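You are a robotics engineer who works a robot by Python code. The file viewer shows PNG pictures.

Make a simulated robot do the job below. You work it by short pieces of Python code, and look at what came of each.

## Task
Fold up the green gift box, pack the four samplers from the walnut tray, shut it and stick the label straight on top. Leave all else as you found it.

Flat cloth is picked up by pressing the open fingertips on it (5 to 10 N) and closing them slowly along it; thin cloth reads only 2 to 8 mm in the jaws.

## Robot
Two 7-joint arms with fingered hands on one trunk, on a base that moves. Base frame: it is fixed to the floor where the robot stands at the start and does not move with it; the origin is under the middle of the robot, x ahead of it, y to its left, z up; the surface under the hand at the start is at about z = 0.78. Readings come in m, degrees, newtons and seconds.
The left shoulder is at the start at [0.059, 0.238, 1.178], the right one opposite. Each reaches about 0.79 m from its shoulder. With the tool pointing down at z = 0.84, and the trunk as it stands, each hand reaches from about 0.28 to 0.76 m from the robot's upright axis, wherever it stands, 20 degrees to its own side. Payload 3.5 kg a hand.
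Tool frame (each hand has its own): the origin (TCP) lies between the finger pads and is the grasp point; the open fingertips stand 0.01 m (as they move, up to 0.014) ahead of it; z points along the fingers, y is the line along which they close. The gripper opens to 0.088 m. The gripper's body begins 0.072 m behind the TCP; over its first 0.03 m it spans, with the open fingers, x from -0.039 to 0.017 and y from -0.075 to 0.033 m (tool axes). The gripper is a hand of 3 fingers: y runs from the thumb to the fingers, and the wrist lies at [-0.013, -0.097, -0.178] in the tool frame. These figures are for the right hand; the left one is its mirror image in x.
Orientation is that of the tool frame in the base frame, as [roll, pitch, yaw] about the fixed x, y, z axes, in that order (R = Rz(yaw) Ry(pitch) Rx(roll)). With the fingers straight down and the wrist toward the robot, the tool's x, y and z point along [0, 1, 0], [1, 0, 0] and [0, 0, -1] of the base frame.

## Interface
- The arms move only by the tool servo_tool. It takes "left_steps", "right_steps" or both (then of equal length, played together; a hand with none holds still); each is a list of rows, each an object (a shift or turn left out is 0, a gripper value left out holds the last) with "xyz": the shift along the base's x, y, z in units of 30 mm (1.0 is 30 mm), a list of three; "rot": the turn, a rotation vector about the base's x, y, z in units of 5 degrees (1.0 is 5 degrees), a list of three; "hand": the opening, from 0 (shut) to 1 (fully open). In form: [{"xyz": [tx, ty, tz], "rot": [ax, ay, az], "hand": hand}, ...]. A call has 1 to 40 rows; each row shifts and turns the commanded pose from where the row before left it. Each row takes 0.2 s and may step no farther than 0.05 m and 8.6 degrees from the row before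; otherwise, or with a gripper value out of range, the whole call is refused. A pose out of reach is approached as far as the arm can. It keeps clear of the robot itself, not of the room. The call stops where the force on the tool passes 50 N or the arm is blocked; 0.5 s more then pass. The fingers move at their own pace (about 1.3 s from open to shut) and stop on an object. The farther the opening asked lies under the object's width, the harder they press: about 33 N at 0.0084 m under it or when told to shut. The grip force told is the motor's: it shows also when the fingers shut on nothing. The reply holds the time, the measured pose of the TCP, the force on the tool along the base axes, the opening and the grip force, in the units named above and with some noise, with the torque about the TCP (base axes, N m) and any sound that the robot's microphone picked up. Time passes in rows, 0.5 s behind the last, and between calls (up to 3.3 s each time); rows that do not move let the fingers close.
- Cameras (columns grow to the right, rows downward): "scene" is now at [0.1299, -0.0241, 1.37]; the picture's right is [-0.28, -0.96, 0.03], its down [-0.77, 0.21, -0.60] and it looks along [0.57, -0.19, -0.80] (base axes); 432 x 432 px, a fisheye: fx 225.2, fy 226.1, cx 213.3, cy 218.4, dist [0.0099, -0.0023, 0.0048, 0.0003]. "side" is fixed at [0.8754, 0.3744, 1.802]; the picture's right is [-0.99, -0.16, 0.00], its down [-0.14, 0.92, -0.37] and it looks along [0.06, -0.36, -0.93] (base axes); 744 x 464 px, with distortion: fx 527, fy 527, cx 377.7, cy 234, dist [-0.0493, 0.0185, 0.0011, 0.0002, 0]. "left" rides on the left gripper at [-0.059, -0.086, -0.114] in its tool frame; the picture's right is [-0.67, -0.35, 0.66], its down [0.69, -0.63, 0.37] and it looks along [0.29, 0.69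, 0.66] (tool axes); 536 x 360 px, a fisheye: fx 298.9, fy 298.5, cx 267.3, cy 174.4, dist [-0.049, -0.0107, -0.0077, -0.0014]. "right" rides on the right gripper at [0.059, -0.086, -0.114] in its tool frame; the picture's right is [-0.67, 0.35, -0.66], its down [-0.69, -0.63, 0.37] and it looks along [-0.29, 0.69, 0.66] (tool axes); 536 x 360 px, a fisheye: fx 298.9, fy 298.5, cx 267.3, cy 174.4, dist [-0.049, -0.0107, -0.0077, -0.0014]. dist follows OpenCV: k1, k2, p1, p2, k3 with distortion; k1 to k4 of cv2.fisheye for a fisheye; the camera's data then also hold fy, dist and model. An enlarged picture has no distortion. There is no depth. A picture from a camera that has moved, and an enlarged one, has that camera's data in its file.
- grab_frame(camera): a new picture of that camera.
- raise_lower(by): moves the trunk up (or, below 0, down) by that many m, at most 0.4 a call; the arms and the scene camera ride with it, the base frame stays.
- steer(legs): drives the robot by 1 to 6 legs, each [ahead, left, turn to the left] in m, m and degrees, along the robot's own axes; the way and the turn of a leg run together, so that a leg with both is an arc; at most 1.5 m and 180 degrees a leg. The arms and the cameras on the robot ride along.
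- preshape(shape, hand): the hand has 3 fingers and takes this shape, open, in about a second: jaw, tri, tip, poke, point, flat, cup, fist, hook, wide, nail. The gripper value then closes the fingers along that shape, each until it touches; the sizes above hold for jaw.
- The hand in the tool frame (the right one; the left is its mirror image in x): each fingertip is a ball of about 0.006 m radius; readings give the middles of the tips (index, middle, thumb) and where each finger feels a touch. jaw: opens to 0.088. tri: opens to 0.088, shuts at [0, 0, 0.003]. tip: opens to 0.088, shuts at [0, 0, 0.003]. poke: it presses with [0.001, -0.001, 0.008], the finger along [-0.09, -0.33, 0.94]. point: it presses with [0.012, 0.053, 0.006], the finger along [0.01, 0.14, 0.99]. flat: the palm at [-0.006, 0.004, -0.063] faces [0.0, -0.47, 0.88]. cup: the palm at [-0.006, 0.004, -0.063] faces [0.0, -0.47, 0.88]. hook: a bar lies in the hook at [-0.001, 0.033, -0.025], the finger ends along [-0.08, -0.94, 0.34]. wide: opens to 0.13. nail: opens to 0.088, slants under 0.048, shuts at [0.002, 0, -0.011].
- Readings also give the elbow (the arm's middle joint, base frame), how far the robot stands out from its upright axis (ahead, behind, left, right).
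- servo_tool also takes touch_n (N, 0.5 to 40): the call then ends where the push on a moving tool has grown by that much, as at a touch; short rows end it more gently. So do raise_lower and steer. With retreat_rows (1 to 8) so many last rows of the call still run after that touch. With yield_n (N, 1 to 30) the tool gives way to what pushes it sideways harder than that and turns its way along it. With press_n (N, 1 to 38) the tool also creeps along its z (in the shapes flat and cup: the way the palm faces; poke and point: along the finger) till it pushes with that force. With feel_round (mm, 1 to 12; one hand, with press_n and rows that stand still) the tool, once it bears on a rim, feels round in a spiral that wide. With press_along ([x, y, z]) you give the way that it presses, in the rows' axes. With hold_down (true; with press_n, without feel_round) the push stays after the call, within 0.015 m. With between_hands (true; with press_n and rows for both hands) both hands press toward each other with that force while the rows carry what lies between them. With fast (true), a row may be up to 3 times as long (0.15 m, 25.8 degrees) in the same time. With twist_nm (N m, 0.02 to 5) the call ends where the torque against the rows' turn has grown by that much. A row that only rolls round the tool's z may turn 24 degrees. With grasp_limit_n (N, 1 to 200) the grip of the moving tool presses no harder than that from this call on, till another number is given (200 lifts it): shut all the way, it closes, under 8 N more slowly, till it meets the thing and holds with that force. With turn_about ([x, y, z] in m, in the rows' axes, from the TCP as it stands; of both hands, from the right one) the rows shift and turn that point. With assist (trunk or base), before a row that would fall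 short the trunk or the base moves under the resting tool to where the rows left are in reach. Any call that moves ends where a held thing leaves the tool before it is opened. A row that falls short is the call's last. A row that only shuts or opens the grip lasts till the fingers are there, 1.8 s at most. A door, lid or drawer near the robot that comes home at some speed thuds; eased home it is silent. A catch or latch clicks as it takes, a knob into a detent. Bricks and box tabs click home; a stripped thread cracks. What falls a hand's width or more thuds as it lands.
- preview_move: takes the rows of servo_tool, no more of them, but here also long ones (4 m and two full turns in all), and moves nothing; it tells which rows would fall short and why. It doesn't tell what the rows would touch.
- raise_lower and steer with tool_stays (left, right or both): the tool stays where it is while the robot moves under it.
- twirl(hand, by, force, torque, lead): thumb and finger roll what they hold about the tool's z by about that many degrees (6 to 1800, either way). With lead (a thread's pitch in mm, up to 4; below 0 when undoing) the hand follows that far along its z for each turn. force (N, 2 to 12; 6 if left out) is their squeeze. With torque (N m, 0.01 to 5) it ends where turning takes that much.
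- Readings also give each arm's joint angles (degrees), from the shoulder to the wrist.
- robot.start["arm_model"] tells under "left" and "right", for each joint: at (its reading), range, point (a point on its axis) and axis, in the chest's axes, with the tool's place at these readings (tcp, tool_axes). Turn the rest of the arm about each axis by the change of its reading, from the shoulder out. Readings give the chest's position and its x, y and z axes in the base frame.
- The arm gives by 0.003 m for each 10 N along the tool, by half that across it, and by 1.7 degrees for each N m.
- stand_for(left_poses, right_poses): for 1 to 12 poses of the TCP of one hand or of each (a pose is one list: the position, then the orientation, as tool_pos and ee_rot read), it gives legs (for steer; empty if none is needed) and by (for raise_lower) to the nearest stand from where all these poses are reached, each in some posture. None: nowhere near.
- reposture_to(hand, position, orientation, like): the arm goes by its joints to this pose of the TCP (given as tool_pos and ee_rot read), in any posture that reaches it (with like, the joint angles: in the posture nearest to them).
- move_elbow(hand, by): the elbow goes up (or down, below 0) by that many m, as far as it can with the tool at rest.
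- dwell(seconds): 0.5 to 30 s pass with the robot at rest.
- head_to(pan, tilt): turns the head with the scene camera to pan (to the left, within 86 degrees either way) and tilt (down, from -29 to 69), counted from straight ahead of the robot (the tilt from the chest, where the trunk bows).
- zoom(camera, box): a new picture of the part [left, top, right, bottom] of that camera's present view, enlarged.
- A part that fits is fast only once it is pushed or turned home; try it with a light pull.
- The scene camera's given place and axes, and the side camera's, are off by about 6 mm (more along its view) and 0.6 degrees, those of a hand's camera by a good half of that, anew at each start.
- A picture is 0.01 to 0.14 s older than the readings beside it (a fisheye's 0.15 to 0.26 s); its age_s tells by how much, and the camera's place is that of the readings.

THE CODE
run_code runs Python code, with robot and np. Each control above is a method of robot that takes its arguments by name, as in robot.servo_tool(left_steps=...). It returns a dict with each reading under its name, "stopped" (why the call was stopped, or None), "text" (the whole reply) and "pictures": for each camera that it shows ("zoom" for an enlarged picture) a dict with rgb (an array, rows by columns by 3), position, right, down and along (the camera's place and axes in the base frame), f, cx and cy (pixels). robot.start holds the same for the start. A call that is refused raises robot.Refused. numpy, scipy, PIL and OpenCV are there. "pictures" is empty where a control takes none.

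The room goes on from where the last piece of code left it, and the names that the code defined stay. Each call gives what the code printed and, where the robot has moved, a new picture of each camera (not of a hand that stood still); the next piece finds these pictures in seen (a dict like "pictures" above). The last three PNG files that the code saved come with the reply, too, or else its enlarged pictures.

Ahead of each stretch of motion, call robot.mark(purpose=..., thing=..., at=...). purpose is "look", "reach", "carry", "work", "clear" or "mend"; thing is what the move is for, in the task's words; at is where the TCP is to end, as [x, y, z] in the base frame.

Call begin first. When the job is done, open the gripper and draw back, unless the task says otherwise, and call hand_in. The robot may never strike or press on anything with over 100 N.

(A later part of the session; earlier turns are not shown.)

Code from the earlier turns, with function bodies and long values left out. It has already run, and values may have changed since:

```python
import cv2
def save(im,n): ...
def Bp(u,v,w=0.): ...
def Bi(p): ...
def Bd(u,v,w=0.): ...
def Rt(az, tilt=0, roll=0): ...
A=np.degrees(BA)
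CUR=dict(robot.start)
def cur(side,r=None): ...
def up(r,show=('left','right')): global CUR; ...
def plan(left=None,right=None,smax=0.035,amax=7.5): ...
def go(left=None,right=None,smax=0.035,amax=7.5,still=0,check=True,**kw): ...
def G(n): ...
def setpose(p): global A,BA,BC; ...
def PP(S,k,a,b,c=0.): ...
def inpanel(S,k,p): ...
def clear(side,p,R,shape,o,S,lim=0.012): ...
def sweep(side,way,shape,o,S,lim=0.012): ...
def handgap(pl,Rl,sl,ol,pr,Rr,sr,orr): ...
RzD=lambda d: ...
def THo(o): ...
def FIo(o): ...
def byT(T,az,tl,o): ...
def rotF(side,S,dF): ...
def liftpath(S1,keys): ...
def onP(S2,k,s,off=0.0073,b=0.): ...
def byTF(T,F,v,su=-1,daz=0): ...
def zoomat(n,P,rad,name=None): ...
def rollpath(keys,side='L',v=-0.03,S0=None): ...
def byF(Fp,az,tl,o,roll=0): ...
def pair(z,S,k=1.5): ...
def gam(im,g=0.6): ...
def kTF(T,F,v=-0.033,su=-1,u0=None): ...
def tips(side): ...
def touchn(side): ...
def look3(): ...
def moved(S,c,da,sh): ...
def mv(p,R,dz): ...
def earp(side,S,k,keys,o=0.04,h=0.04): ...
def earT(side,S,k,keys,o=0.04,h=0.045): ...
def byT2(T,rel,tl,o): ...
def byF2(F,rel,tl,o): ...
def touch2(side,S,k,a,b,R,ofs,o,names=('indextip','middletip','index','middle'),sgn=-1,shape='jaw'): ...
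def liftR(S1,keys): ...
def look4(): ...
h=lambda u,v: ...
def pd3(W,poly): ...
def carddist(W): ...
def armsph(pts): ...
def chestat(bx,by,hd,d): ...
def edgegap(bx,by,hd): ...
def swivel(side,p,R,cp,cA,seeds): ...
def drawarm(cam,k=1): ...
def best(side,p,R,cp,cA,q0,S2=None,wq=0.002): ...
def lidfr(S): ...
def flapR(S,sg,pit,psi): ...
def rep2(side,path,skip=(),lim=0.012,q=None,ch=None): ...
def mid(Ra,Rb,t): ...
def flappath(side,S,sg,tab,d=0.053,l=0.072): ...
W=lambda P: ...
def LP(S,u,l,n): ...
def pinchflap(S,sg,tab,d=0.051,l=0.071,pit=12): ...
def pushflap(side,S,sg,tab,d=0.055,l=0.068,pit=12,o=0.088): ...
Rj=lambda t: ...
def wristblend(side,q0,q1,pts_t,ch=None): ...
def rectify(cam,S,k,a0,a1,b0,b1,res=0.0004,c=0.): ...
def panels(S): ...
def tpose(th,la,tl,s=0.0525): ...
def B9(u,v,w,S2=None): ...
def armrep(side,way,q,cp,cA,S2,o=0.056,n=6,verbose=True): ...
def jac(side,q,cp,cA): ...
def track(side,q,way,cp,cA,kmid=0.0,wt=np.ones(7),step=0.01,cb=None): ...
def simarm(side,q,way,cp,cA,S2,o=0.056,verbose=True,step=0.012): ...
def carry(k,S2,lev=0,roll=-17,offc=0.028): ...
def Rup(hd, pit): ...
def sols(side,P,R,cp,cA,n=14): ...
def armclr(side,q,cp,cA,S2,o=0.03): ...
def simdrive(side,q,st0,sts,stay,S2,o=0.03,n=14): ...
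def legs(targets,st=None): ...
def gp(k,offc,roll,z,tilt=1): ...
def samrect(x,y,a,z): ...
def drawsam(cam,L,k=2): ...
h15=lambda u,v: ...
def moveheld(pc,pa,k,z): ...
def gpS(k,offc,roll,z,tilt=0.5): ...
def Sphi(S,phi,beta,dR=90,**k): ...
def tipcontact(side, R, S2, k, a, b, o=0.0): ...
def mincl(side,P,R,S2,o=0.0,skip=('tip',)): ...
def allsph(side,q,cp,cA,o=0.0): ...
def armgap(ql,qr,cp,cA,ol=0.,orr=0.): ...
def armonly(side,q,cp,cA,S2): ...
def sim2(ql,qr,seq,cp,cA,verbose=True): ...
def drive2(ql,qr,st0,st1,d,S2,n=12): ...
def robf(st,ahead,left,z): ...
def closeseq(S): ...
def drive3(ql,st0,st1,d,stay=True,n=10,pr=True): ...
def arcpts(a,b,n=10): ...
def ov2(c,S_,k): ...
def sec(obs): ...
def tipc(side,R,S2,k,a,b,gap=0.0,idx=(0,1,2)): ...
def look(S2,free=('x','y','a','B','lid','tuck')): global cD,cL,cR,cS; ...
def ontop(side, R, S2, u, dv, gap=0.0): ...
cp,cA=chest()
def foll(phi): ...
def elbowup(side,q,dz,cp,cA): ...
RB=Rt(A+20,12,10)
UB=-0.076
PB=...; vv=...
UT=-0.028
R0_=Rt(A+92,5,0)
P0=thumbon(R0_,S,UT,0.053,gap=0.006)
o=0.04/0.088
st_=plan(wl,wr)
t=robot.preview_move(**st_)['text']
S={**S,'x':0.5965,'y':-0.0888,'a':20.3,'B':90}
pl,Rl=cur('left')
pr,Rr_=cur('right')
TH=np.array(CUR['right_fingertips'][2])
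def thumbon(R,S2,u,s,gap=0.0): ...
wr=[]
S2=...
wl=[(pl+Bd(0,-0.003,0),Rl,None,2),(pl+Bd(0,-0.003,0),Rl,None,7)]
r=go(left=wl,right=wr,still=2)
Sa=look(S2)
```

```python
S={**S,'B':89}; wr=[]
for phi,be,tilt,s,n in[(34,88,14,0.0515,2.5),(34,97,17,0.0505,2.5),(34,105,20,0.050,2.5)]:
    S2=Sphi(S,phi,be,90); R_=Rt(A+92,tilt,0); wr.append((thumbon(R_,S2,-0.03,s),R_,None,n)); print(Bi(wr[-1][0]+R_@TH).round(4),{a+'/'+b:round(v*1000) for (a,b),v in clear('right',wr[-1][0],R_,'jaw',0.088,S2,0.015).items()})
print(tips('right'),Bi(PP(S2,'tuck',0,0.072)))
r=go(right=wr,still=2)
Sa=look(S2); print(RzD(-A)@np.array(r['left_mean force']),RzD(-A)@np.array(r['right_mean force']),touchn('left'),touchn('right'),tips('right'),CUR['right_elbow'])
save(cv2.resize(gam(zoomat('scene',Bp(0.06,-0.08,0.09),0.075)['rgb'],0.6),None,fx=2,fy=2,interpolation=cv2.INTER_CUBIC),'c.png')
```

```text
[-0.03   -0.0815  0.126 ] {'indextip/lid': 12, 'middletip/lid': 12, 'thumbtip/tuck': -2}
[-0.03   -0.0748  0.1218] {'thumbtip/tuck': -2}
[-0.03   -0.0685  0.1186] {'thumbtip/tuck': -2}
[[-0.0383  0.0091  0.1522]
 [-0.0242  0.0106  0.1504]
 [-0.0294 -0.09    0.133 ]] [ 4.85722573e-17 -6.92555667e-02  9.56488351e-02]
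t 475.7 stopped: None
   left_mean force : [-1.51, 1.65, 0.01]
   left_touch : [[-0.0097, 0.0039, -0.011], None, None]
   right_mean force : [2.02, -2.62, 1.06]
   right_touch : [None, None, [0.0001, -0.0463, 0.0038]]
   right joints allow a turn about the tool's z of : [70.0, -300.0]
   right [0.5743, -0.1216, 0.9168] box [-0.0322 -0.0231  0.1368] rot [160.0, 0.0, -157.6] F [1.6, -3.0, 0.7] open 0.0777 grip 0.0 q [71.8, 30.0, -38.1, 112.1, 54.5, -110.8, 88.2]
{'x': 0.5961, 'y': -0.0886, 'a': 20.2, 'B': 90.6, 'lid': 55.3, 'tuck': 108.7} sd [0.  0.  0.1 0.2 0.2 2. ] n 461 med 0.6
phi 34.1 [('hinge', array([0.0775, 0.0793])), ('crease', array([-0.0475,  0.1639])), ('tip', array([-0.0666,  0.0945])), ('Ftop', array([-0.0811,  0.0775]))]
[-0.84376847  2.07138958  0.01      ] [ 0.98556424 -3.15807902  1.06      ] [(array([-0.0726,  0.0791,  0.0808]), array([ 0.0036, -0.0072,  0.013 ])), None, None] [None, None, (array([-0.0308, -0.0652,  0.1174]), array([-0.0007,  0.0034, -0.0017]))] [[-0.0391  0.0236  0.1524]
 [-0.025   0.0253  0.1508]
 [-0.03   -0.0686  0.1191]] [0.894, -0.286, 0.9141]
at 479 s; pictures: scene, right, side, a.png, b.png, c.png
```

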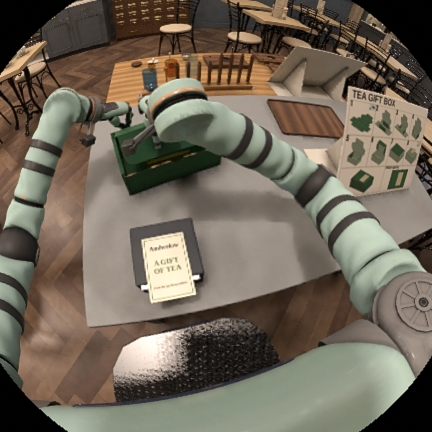

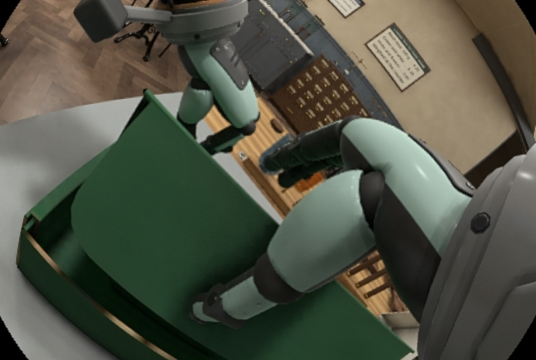

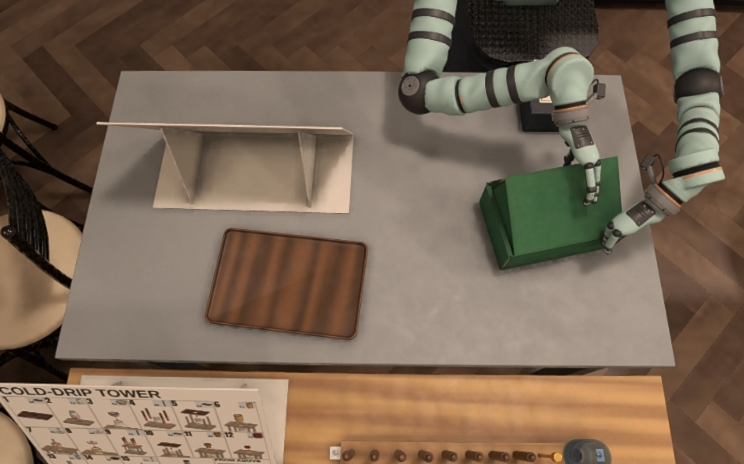

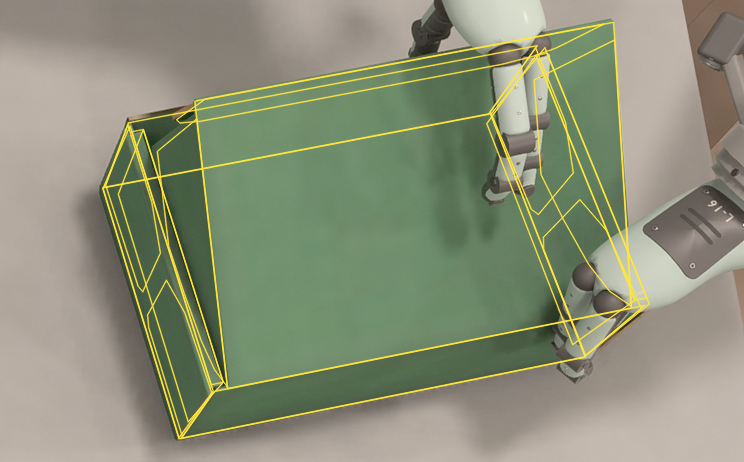

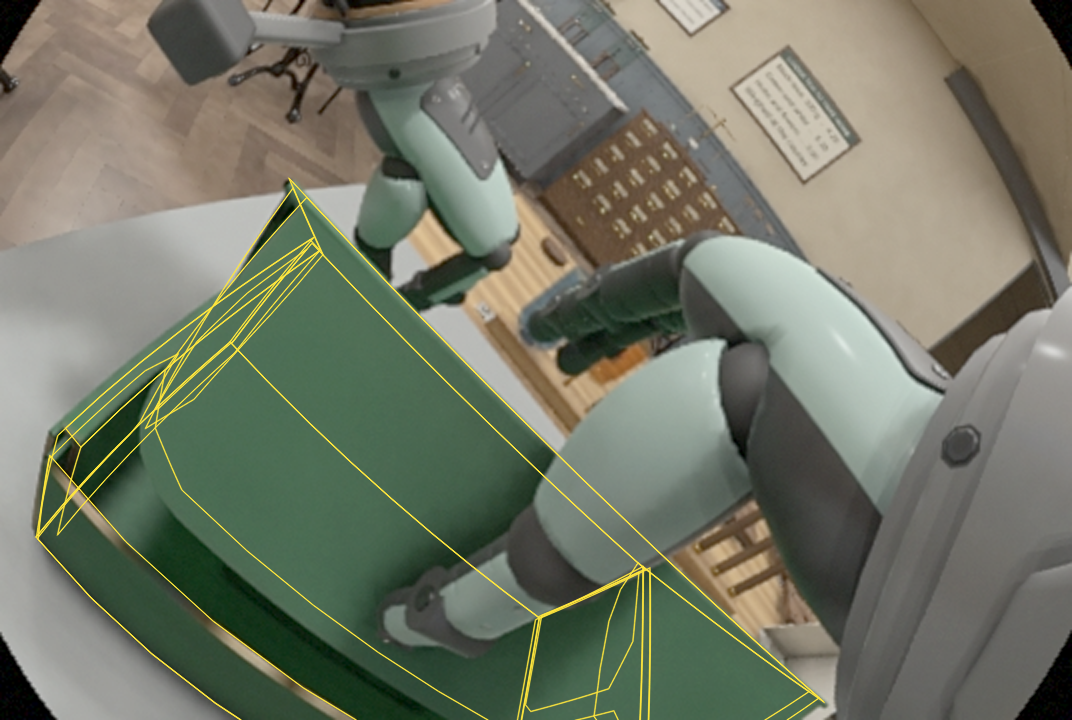

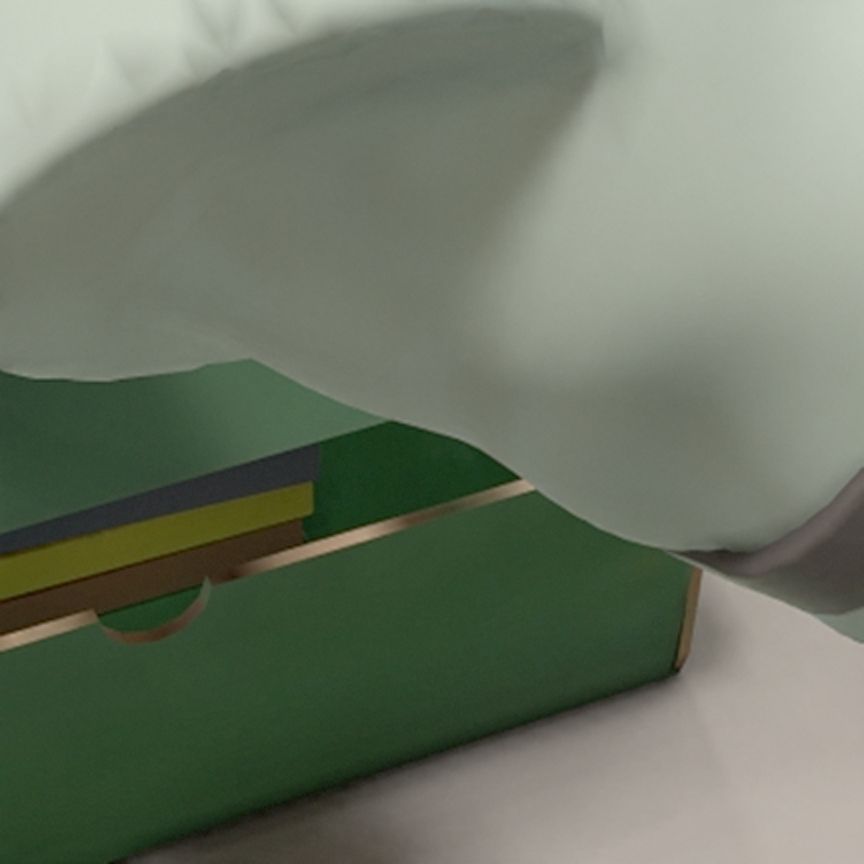

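```python
S={**S,'B':90.3}; pr,Rr_=cur('right'); TH=np.array(CUR['right_fingertips'][2])
ref=thumbon(Rr_,Sphi(S,34,105,90),-0.03,0.050); print('model-actual',Bi(ref)-Bi(pr)); dfix=(pr-ref)*0.5
wr=[]
for phi,be,tilt,s,n in[(31,105.5,19.5,0.05,2),(27.5,105.5,18,0.0495,2),(23.5,103,16,0.049,2.5)]:
    S2=Sphi(S,phi,be,90); R_=Rt(A+92,tilt,0); wr.append((thumbon(R_,S2,-0.03,s)+dfix,R_,None,n)); print(Bi(wr[-1][0]+R_@TH).round(4),Bi(PP(S2,'tuck',0,0.072)).round(4),{a+'/'+b:round(v*1000) for (a,b),v in clear('right',wr[-1][0],R_,'jaw',0.088,S2,0.015).items()})
robot.mark(purpose='work',thing='lid of the box (tuck in, press shut)',at=[float(v) for v in wr[-1][0]])
r=go(right=wr,still=2)
Sa=look(S2); print(RzD(-A)@np.array(r['left_mean force']),RzD(-A)@np.array(r['right_mean force']),touchn('left'),touchn('right'),tips('right'),CUR['right_elbow'])
save(cv2.resize(gam(G('right')['rgb'],0.6),None,fx=2,fy=2,interpolation=cv2.INTER_CUBIC),'c.png')
```

```text
model-actual [ 2.96784810e-05 -1.63557323e-03 -4.76813742e-04]
[-0.03   -0.0709  0.1109] [ 0.     -0.0711  0.0877] {'thumb/tuck': 15, 'thumbtip/tuck': -2}
[-0.03   -0.0724  0.1022] [ 0.     -0.0713  0.0786] {'indextip/lid': 12, 'middletip/lid': 12, 'thumb/tuck': 14, 'thumbtip/tuck': -2}
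[-0.03   -0.0756  0.0928] [ 0.     -0.074   0.0687] {'thumbtip/F': 7, 'indextip/lid': 4, 'middletip/lid': 4, 'thumb/tuck': 13, 'thumbtip/tuck': -2}
t 480.6 stopped: None
   left_mean force : [-1.65, 2.21, 0.31]
   left_touch : [[-0.0096, 0.0029, -0.011], None, None]
   right_mean force : [0.89, -2.43, 0.97]
   right_touch : [None, None, [0.0004, -0.0423, 0.0031]]
   right joints allow a turn about the tool's z of : [70.0, -300.0]
   right [0.5786, -0.126, 0.8881] box [-0.0297 -0.0287  0.1081] rot [163.7, -0.3, -157.6] F [0.3, -1.3, 0.9] open 0.0758 grip 0.1 q [69.4, 29.7, -39.0, 111.3, 55.2, -110.4, 88.1]
{'x': 0.5965, 'y': -0.0881, 'a': 20.1, 'B': 90.5, 'lid': 65.2, 'tuck': 106.5} sd [0.  0.  0.1 0.2 0.2 4.3] n 462 med 0.64
phi 24.3 [('hinge', array([0.078 , 0.0793])), ('crease', array([-0.0596,  0.1415])), ('tip', array([-0.0694,  0.0701])), ('Ftop', array([-0.0808,  0.0775]))]
[-0.78078895  2.64517837  0.31      ] [-0.00833248 -2.58784284  0.97      ] [(array([-0.0737,  0.079 ,  0.0805]), array([ 0.0026, -0.0074,  0.0128])), None, None] [None, None, (array([-0.0287, -0.0684,  0.0933]), array([-0.0006,  0.0054, -0.0018]))] [[-0.0366  0.0189  0.1206]
 [-0.0224  0.0205  0.1189]
 [-0.0281 -0.0738  0.0951]] [0.9004, -0.2898, 0.9009]
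at 483 s; pictures: scene, right, side, a.png, b.png, c.png
```

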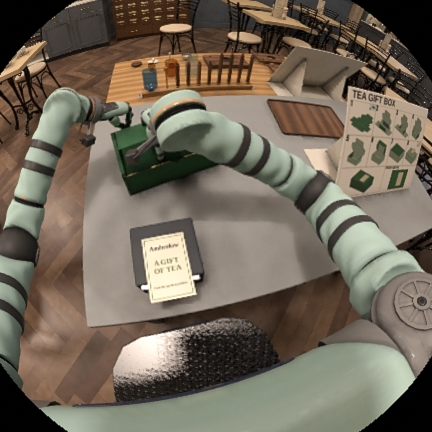

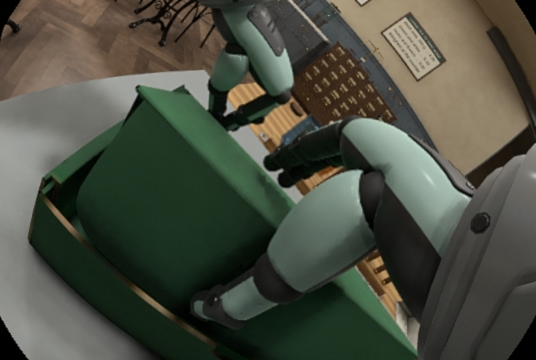

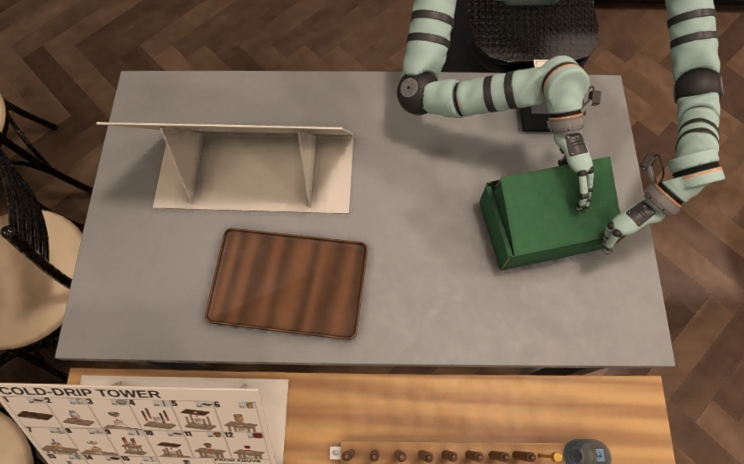

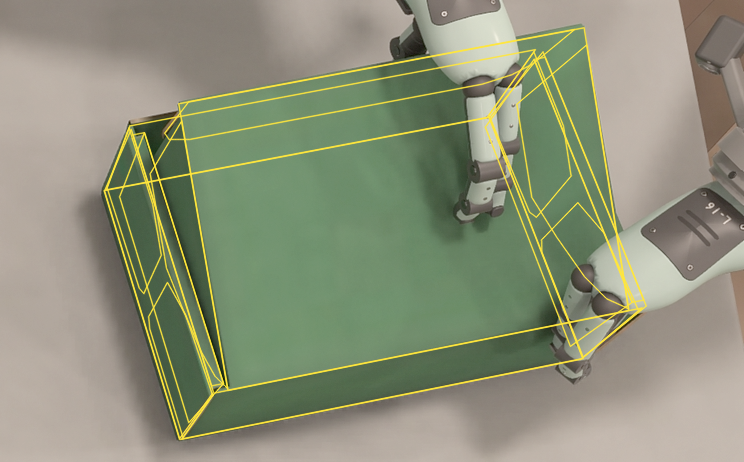

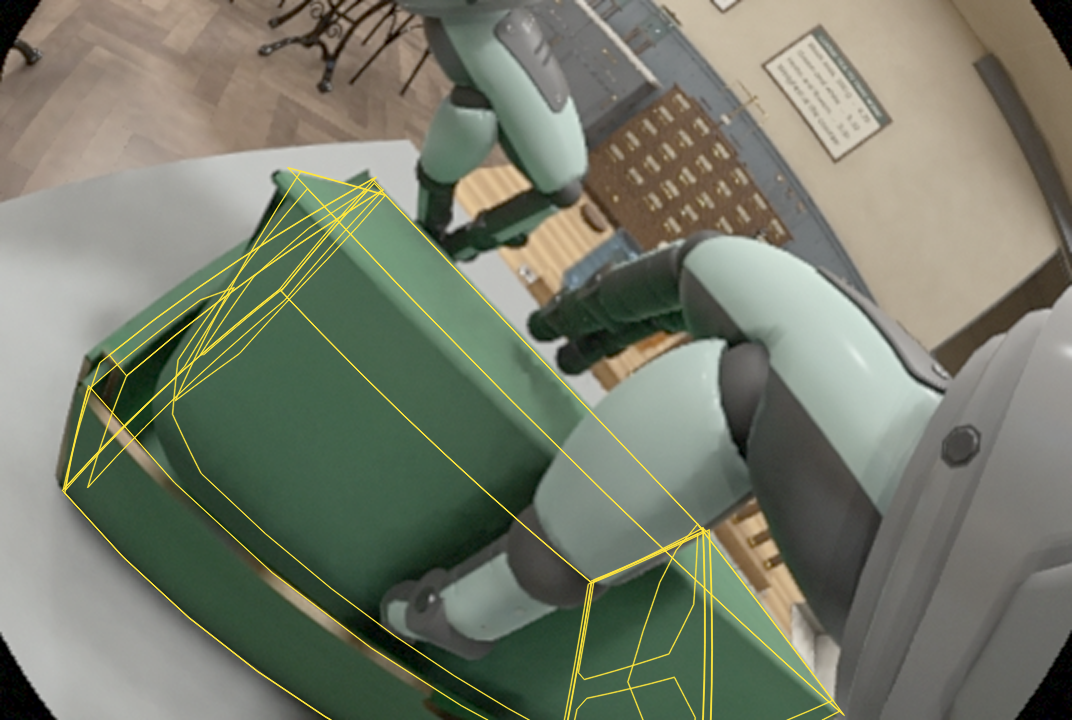

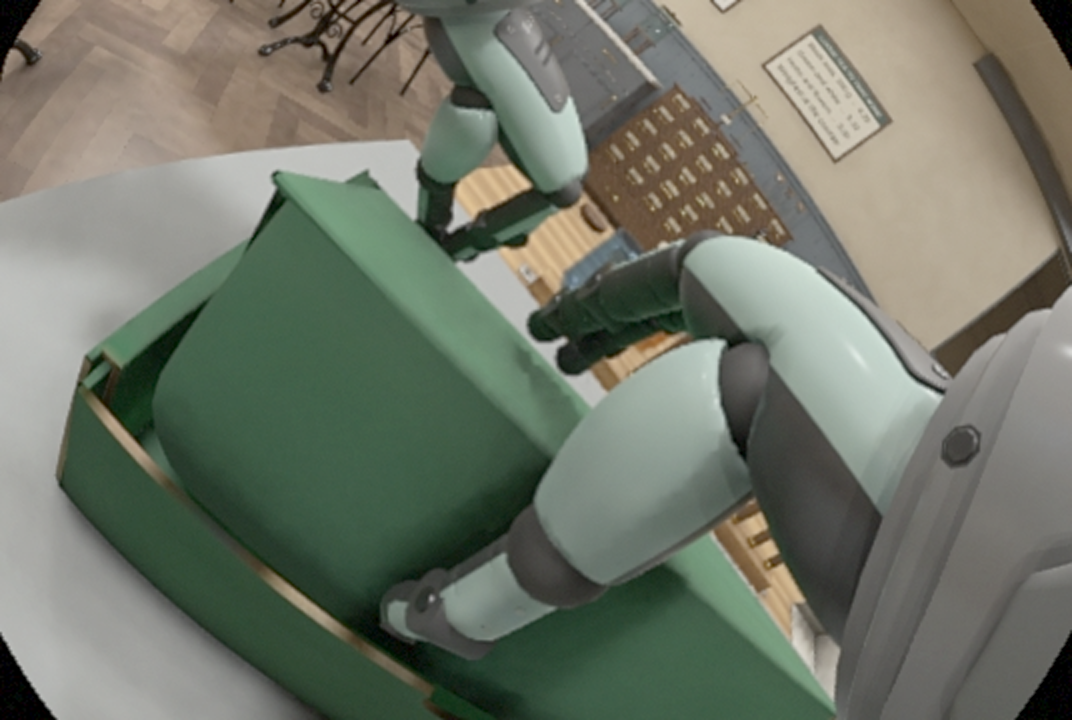

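```python
pr,Rr_=cur('right'); FT_=np.array(CUR['right_fingertips']); print(FT_); wr=[]
for phi,tilt,r_,n in[(22,11.5,0.065,2.5),(15,5.5,0.065,2.5),(8,1,0.065,2.5),(3,-2,0.065,2.5)]:
    S2=Sphi(S,phi,90+phi*0.55,90); R_=Rt(A+92,tilt,0); P_=PP(S2,'lid',-0.023,r_,-0.0078)-R_@FT_[1]; wr.append((P_,R_,None,n))
    print(Bi(P_+R_@FT_[1]).round(4),Bi(P_+R_@FT_[2]).round(4),{a+'/'+b:round(v*1000) for (a,b),v in clear('right',P_,R_,'jaw',0.088,S2,0.01).items()},handgap(*cur('left'),'jaw',0,P_,R_,'jaw',0.088))
r=go(right=wr,still=2)
Sa=look(S2,('x','y','a','B','lid')); print(RzD(-A)@np.array(r['left_mean force']),RzD(-A)@np.array(r['right_mean force']),touchn('left'),touchn('right'),tips('right'),CUR['right_elbow'])
save(cv2.resize(gam(G('right')['rgb'],0.6),None,fx=2,fy=2,interpolation=cv2.INTER_CUBIC),'c.png')
```

```text
[[ 0.0052  0.0494  0.0014]
 [-0.009   0.05    0.0033]
 [ 0.     -0.047  -0.0002]]
[-0.023   0.0202  0.1109] [-0.0287 -0.0758  0.095 ] {'thumbtip/F': 7, 'indextip/lid': 0, 'middletip/lid': 0, 'thumbtip/tuck': 0} ('index', 'index', np.float64(0.041))
[-0.023   0.0168  0.1037] [-0.0286 -0.0803  0.0978] {'thumbtip/F': 10, 'indextip/lid': 0, 'middletip/lid': 0, 'thumbtip/tuck': 4} ('index', 'index', np.float64(0.043))
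[-0.023   0.0143  0.0961] [-0.0286 -0.083   0.0979] {'indextip/lid': 0, 'middletip/lid': 0, 'thumbtip/lid': 6, 'thumbtip/tuck': 5} ('index', 'index', np.float64(0.045))
[-0.023   0.0131  0.0905] [-0.0286 -0.084   0.0974] {'indextip/lid': 0, 'middletip/lid': 0, 'thumbtip/lid': 8, 'thumbtip/tuck': 8} ('index', 'index', np.float64(0.046))
t 487.9 stopped: None
   left_mean force : [0.06, 0.59, 0.05]
   left_touch : [[-0.0077, 0.0018, -0.0113], None, None]
   right_mean force : [-0.93, 1.17, 3.18]
   right_touch : [None, [-0.0064, 0.053, 0.0089], None]
   right joints allow a turn about the tool's z of : [60.0, -130.0]
   right [0.5785, -0.1326, 0.8767] box [-0.0321 -0.0348  0.0967] rot [-178.4, 0.5, -157.8] F [0.0, 0.8, 3.3] open 0.0831 grip 0.0 q [75.3, 26.4, -36.6, 99.9, 77.6, -124.1, 91.5]
{'x': 0.5951, 'y': -0.0894, 'a': 20.1, 'B': 89.7, 'lid': 84.1} sd [0.  0.  0.1 0.2 0.3] n 394 med 0.56
phi 6.2 [('hinge', array([0.0783, 0.0793])), ('crease', array([-0.0719,  0.0955])), ('tip', array([-0.0775,  0.0238])), ('Ftop', array([-0.0816,  0.0775]))]
[0.26096537 0.53253833 0.05      ] [-0.466322    1.41998021  3.18      ] [(array([-0.0753,  0.0801,  0.0808]), array([ 0.0009, -0.006 ,  0.0132])), None, None] [None, (array([-0.0273,  0.0181,  0.0864]), array([-0.0033,  0.0029, -0.006 ])), None] [[-0.0389  0.0139  0.0936]
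 [-0.024   0.0152  0.0924]
 [-0.03   -0.0848  0.0973]] [0.8678, -0.2815, 0.9229]
at 491 s; pictures: scene, right, side, a.png, b.png, c.png
```

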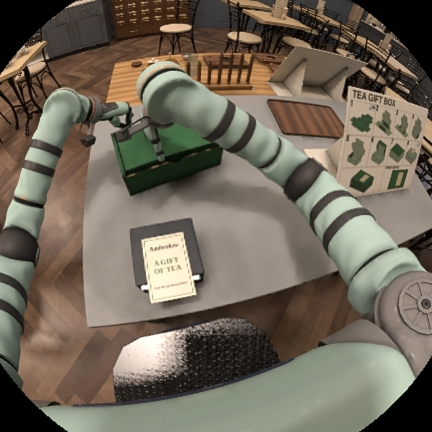

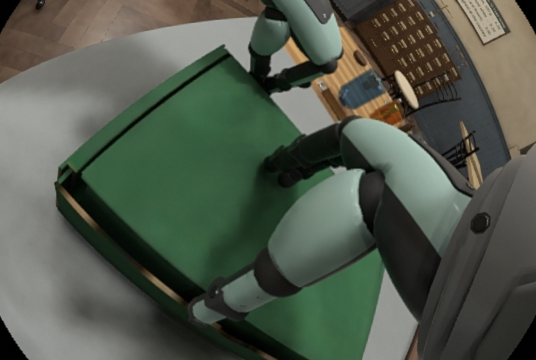

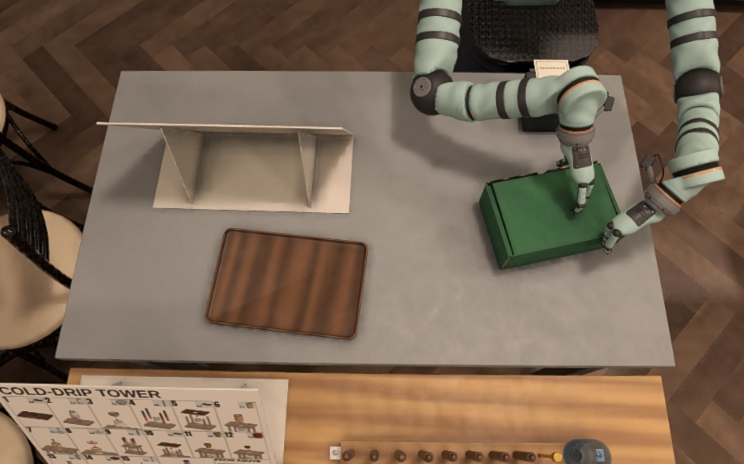

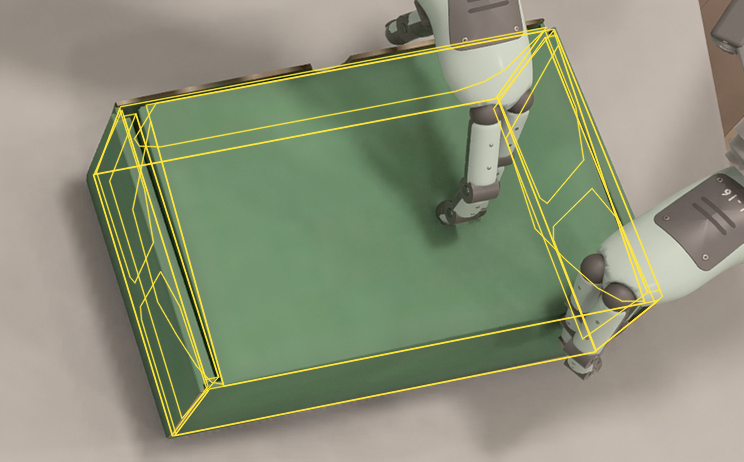

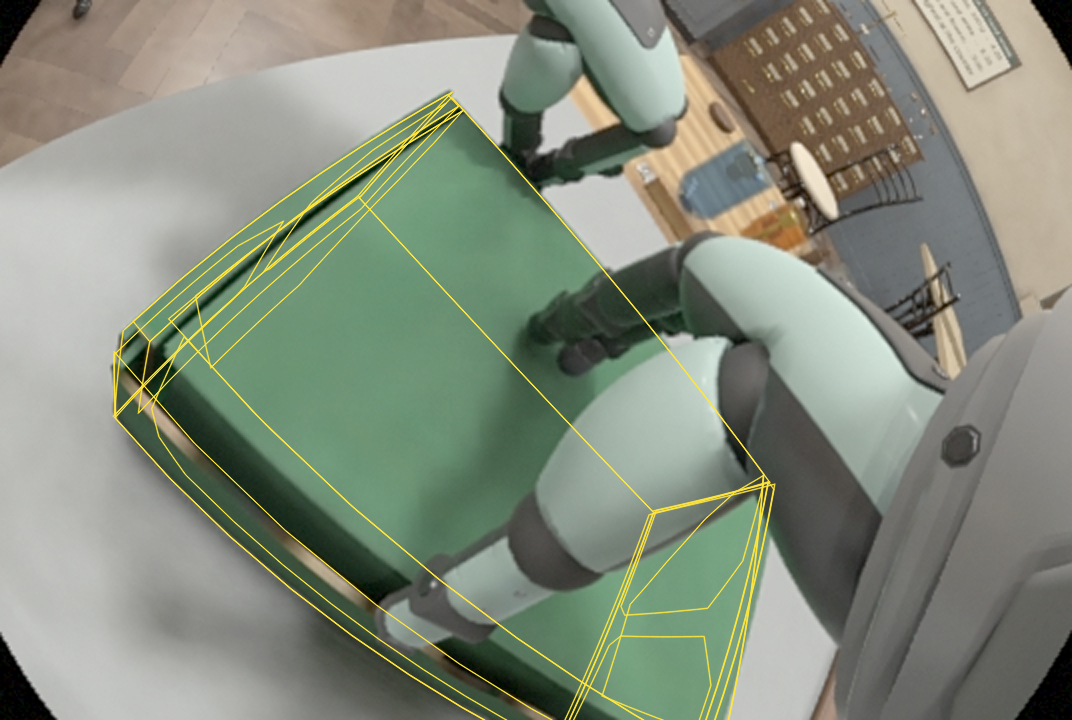

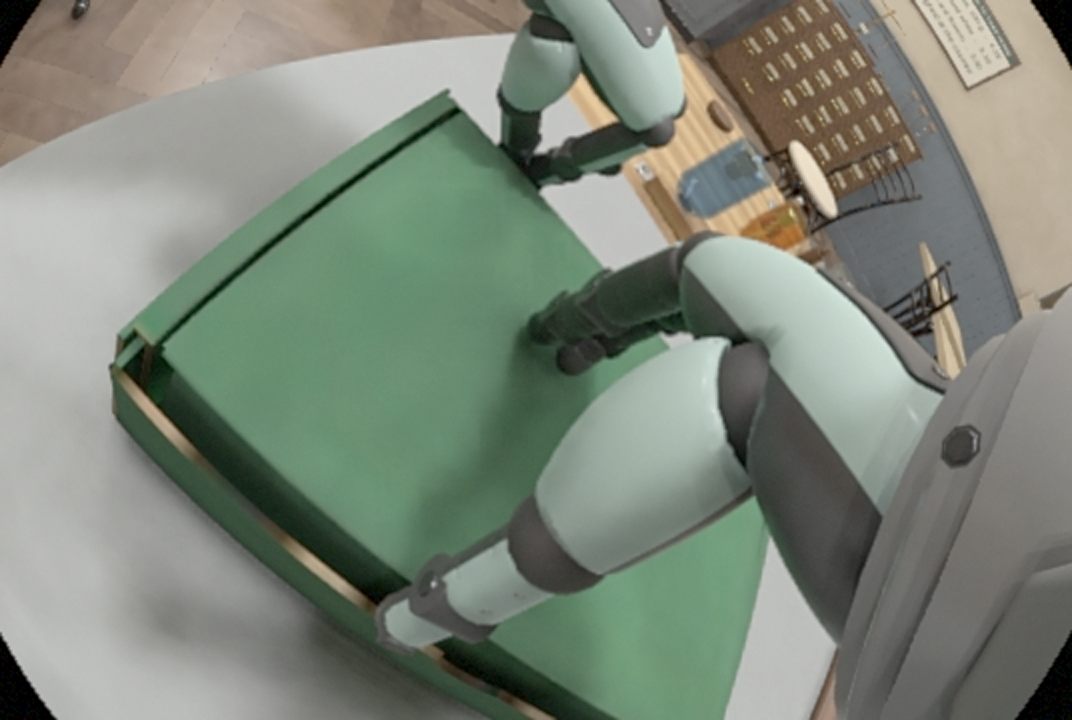

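```python
pr,Rr_=cur('right'); FT_=np.array(CUR['right_fingertips']); m0=pr+Rr_@FT_[1]
R_=Rt(A+92,-4,0); wr=[(m0+[0,0,-0.005]-R_@FT_[1],R_,None,2),(m0+[0,0,-0.012]-R_@FT_[1],R_,None,4)]
print(Bi(wr[-1][0]+R_@FT_[2]))
r=go(right=wr,touch_n=7)
r=up(robot.dwell(seconds=0.5),['right'])
print(RzD(-A)@np.array(r['right_mean force']),touchn('right'),tips('right'))
Sa=look(Sphi(S,0,86,90),('x','y','a','B','lid'))
save(cv2.resize(gam(G('right')['rgb'],0.6),None,fx=2,fy=2,interpolation=cv2.INTER_CUBIC),'c.png')
```

```text
[-0.02981811 -0.08450977  0.08955182]
t 494.3 stopped: stopped in row 5 (right hand): the force on the tool changed by as much as was asked; the commanded pose now lies on the row's line, as far along as the tool got
   left_touch : [[-0.008, 0.0021, -0.0115], None, None]
   right_touch : [None, [-0.0086, 0.0516, 0.0096], None]
   right joints allow a turn about the tool's z of : [60.0, -130.0]
   stopped in row 5 (right hand) : the force on the tool changed by as much as was asked; the commanded pose now lies on the row's line, as far along as the tool got
   right [0.5789, -0.1327, 0.8734] box [-0.0317 -0.0351  0.0934] rot [-176.2, -0.2, -158.1] F [-0.2, -0.5, 2.0] open 0.0832 grip 0.0 q [75.9, 26.2, -36.4, 98.1, 80.0, -124.6, 91.7]
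t 494.9 stopped: None
   left_mean force : [-0.24, 0.37, 0.13]
   left_touch : [[-0.0078, 0.0023, -0.0113], None, None]
   right_mean force : [-0.35, -0.2, 2.67]
   right_touch : [None, [-0.0083, 0.0502, 0.0099], None]
   right [0.579, -0.1331, 0.8734] box [-0.0318 -0.0355  0.0934] rot [-175.8, -0.1, -158.0] F [0.0, -1.6, 1.8] open 0.0832 grip 0.1 q [75.9, 26.2, -36.4, 98.1, 80.2, -124.7, 91.8]
[-0.39764826 -0.06615031  2.67      ] [None, (array([-0.025 ,  0.0141,  0.0798]), array([-0.0013,  0.    , -0.0056])), None] [[-0.0384  0.0131  0.0881]
 [-0.0237  0.014   0.0855]
 [-0.0299 -0.0854  0.0963]]
{'x': 0.5946, 'y': -0.09, 'a': 20.1, 'B': 89.5, 'lid': 89.3} sd [0.  0.  0.1 0.2 0.5] n 404 med 0.55
phi 1.2 [('hinge', array([0.0782, 0.0793])), ('crease', array([-0.0728,  0.0825])), ('tip', array([-0.0793,  0.0108])), ('Ftop', array([-0.082 ,  0.0775]))]
at 498 s; pictures: scene, right, side, a.png, b.png, c.png
```

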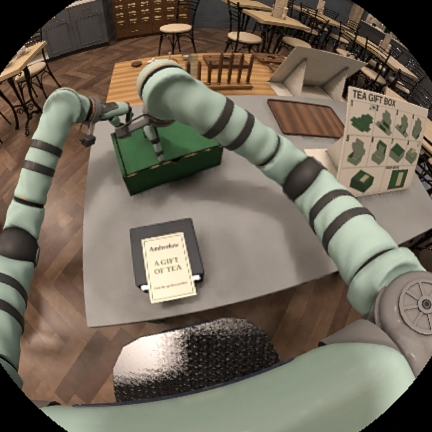

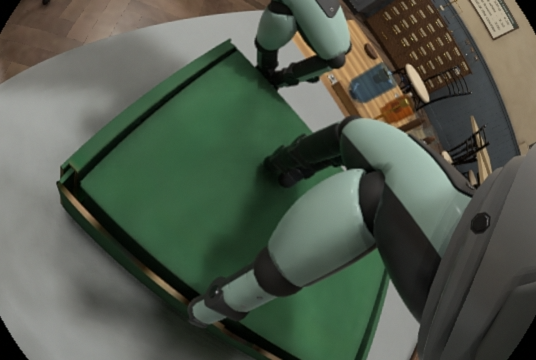

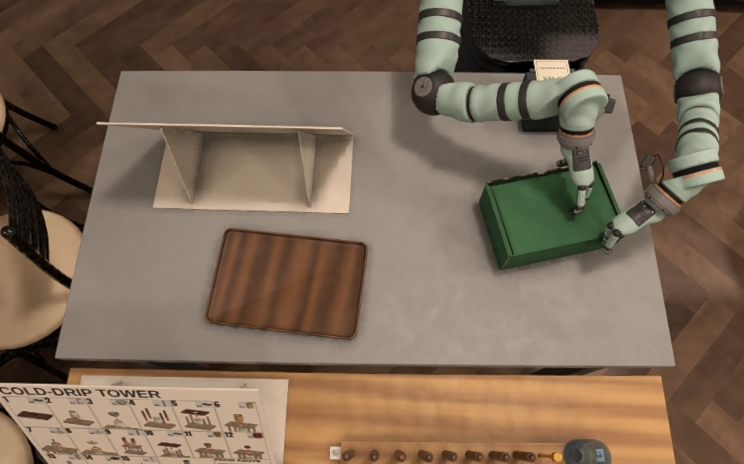

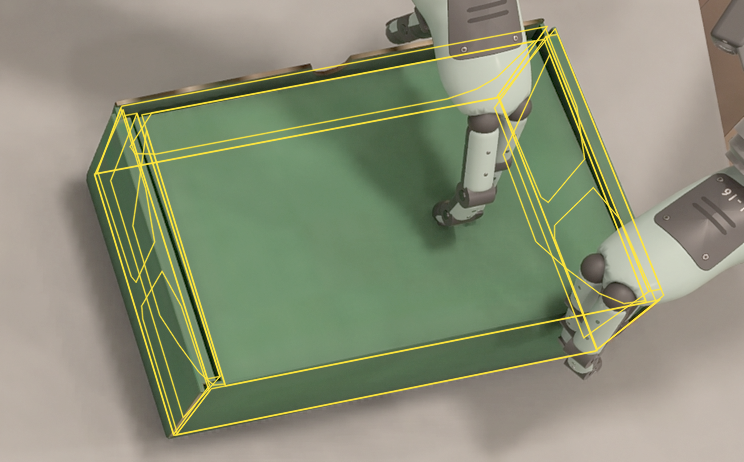

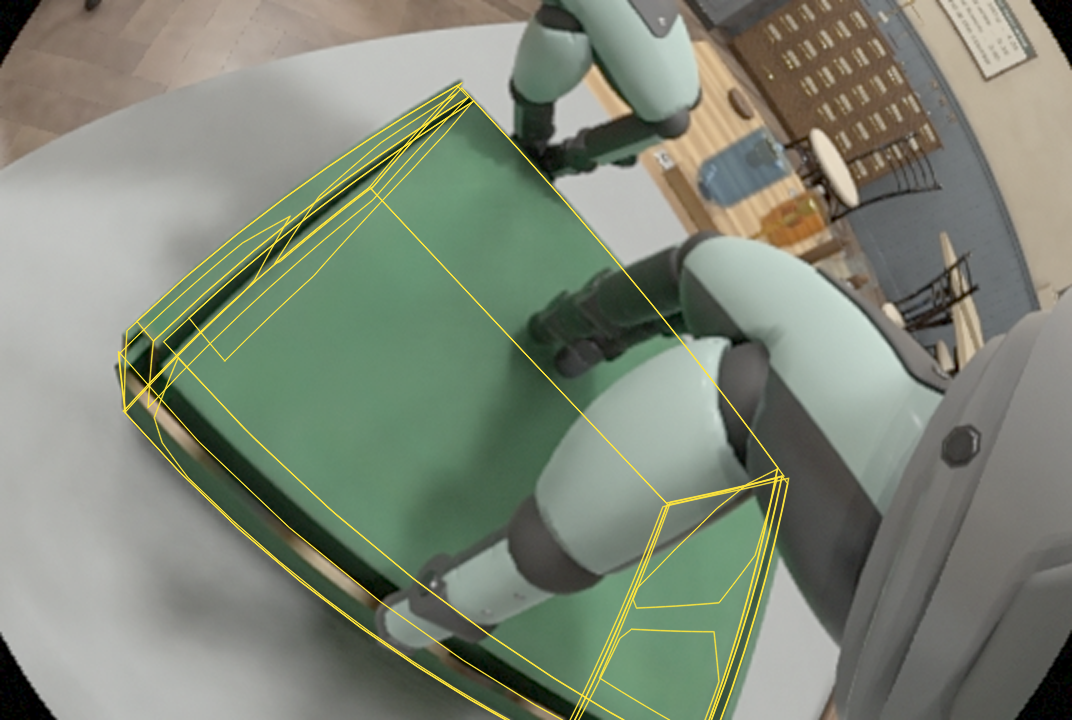

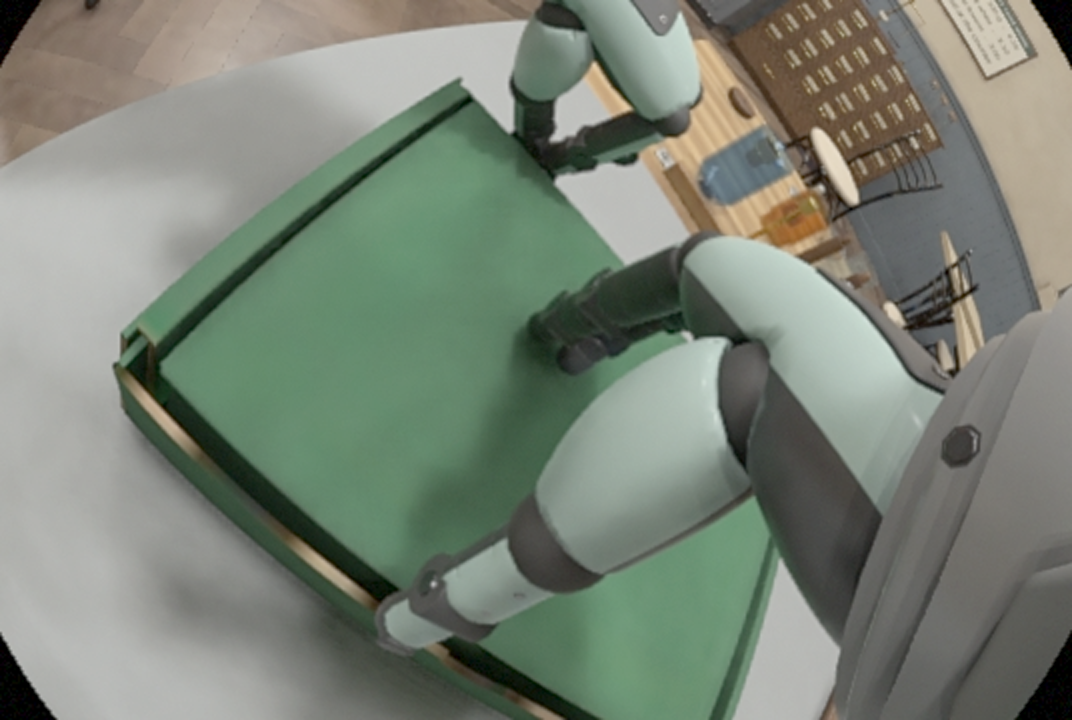

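```python
zl=zoomat('scene',[0.606,-0.41,0.855],0.085); save(cv2.resize(zl['rgb'],None,fx=2.4,fy=2.4,interpolation=cv2.INTER_CUBIC),'a.png')
zl2=zoomat('scene',[0.612,-0.445,0.85],0.055); save(cv2.resize(gam(zl2['rgb'],0.7),None,fx=2.4,fy=2.4,interpolation=cv2.INTER_CUBIC),'b.png')
print(zl['position'],CUR['head pan, tilt'],CUR['trunk travel left (down, up)'],CUR['stands out'])
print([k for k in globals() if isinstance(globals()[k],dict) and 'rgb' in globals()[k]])
```

```text
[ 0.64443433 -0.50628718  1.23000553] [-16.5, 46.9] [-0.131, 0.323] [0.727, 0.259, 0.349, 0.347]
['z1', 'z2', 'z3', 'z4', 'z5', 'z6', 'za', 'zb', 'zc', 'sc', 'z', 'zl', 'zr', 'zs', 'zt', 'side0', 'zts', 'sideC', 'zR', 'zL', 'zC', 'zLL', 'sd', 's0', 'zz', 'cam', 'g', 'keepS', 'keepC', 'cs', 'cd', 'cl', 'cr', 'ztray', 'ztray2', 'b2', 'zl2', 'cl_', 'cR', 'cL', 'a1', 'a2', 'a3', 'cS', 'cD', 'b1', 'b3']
at 501 s; pictures: a.png, b.png
```

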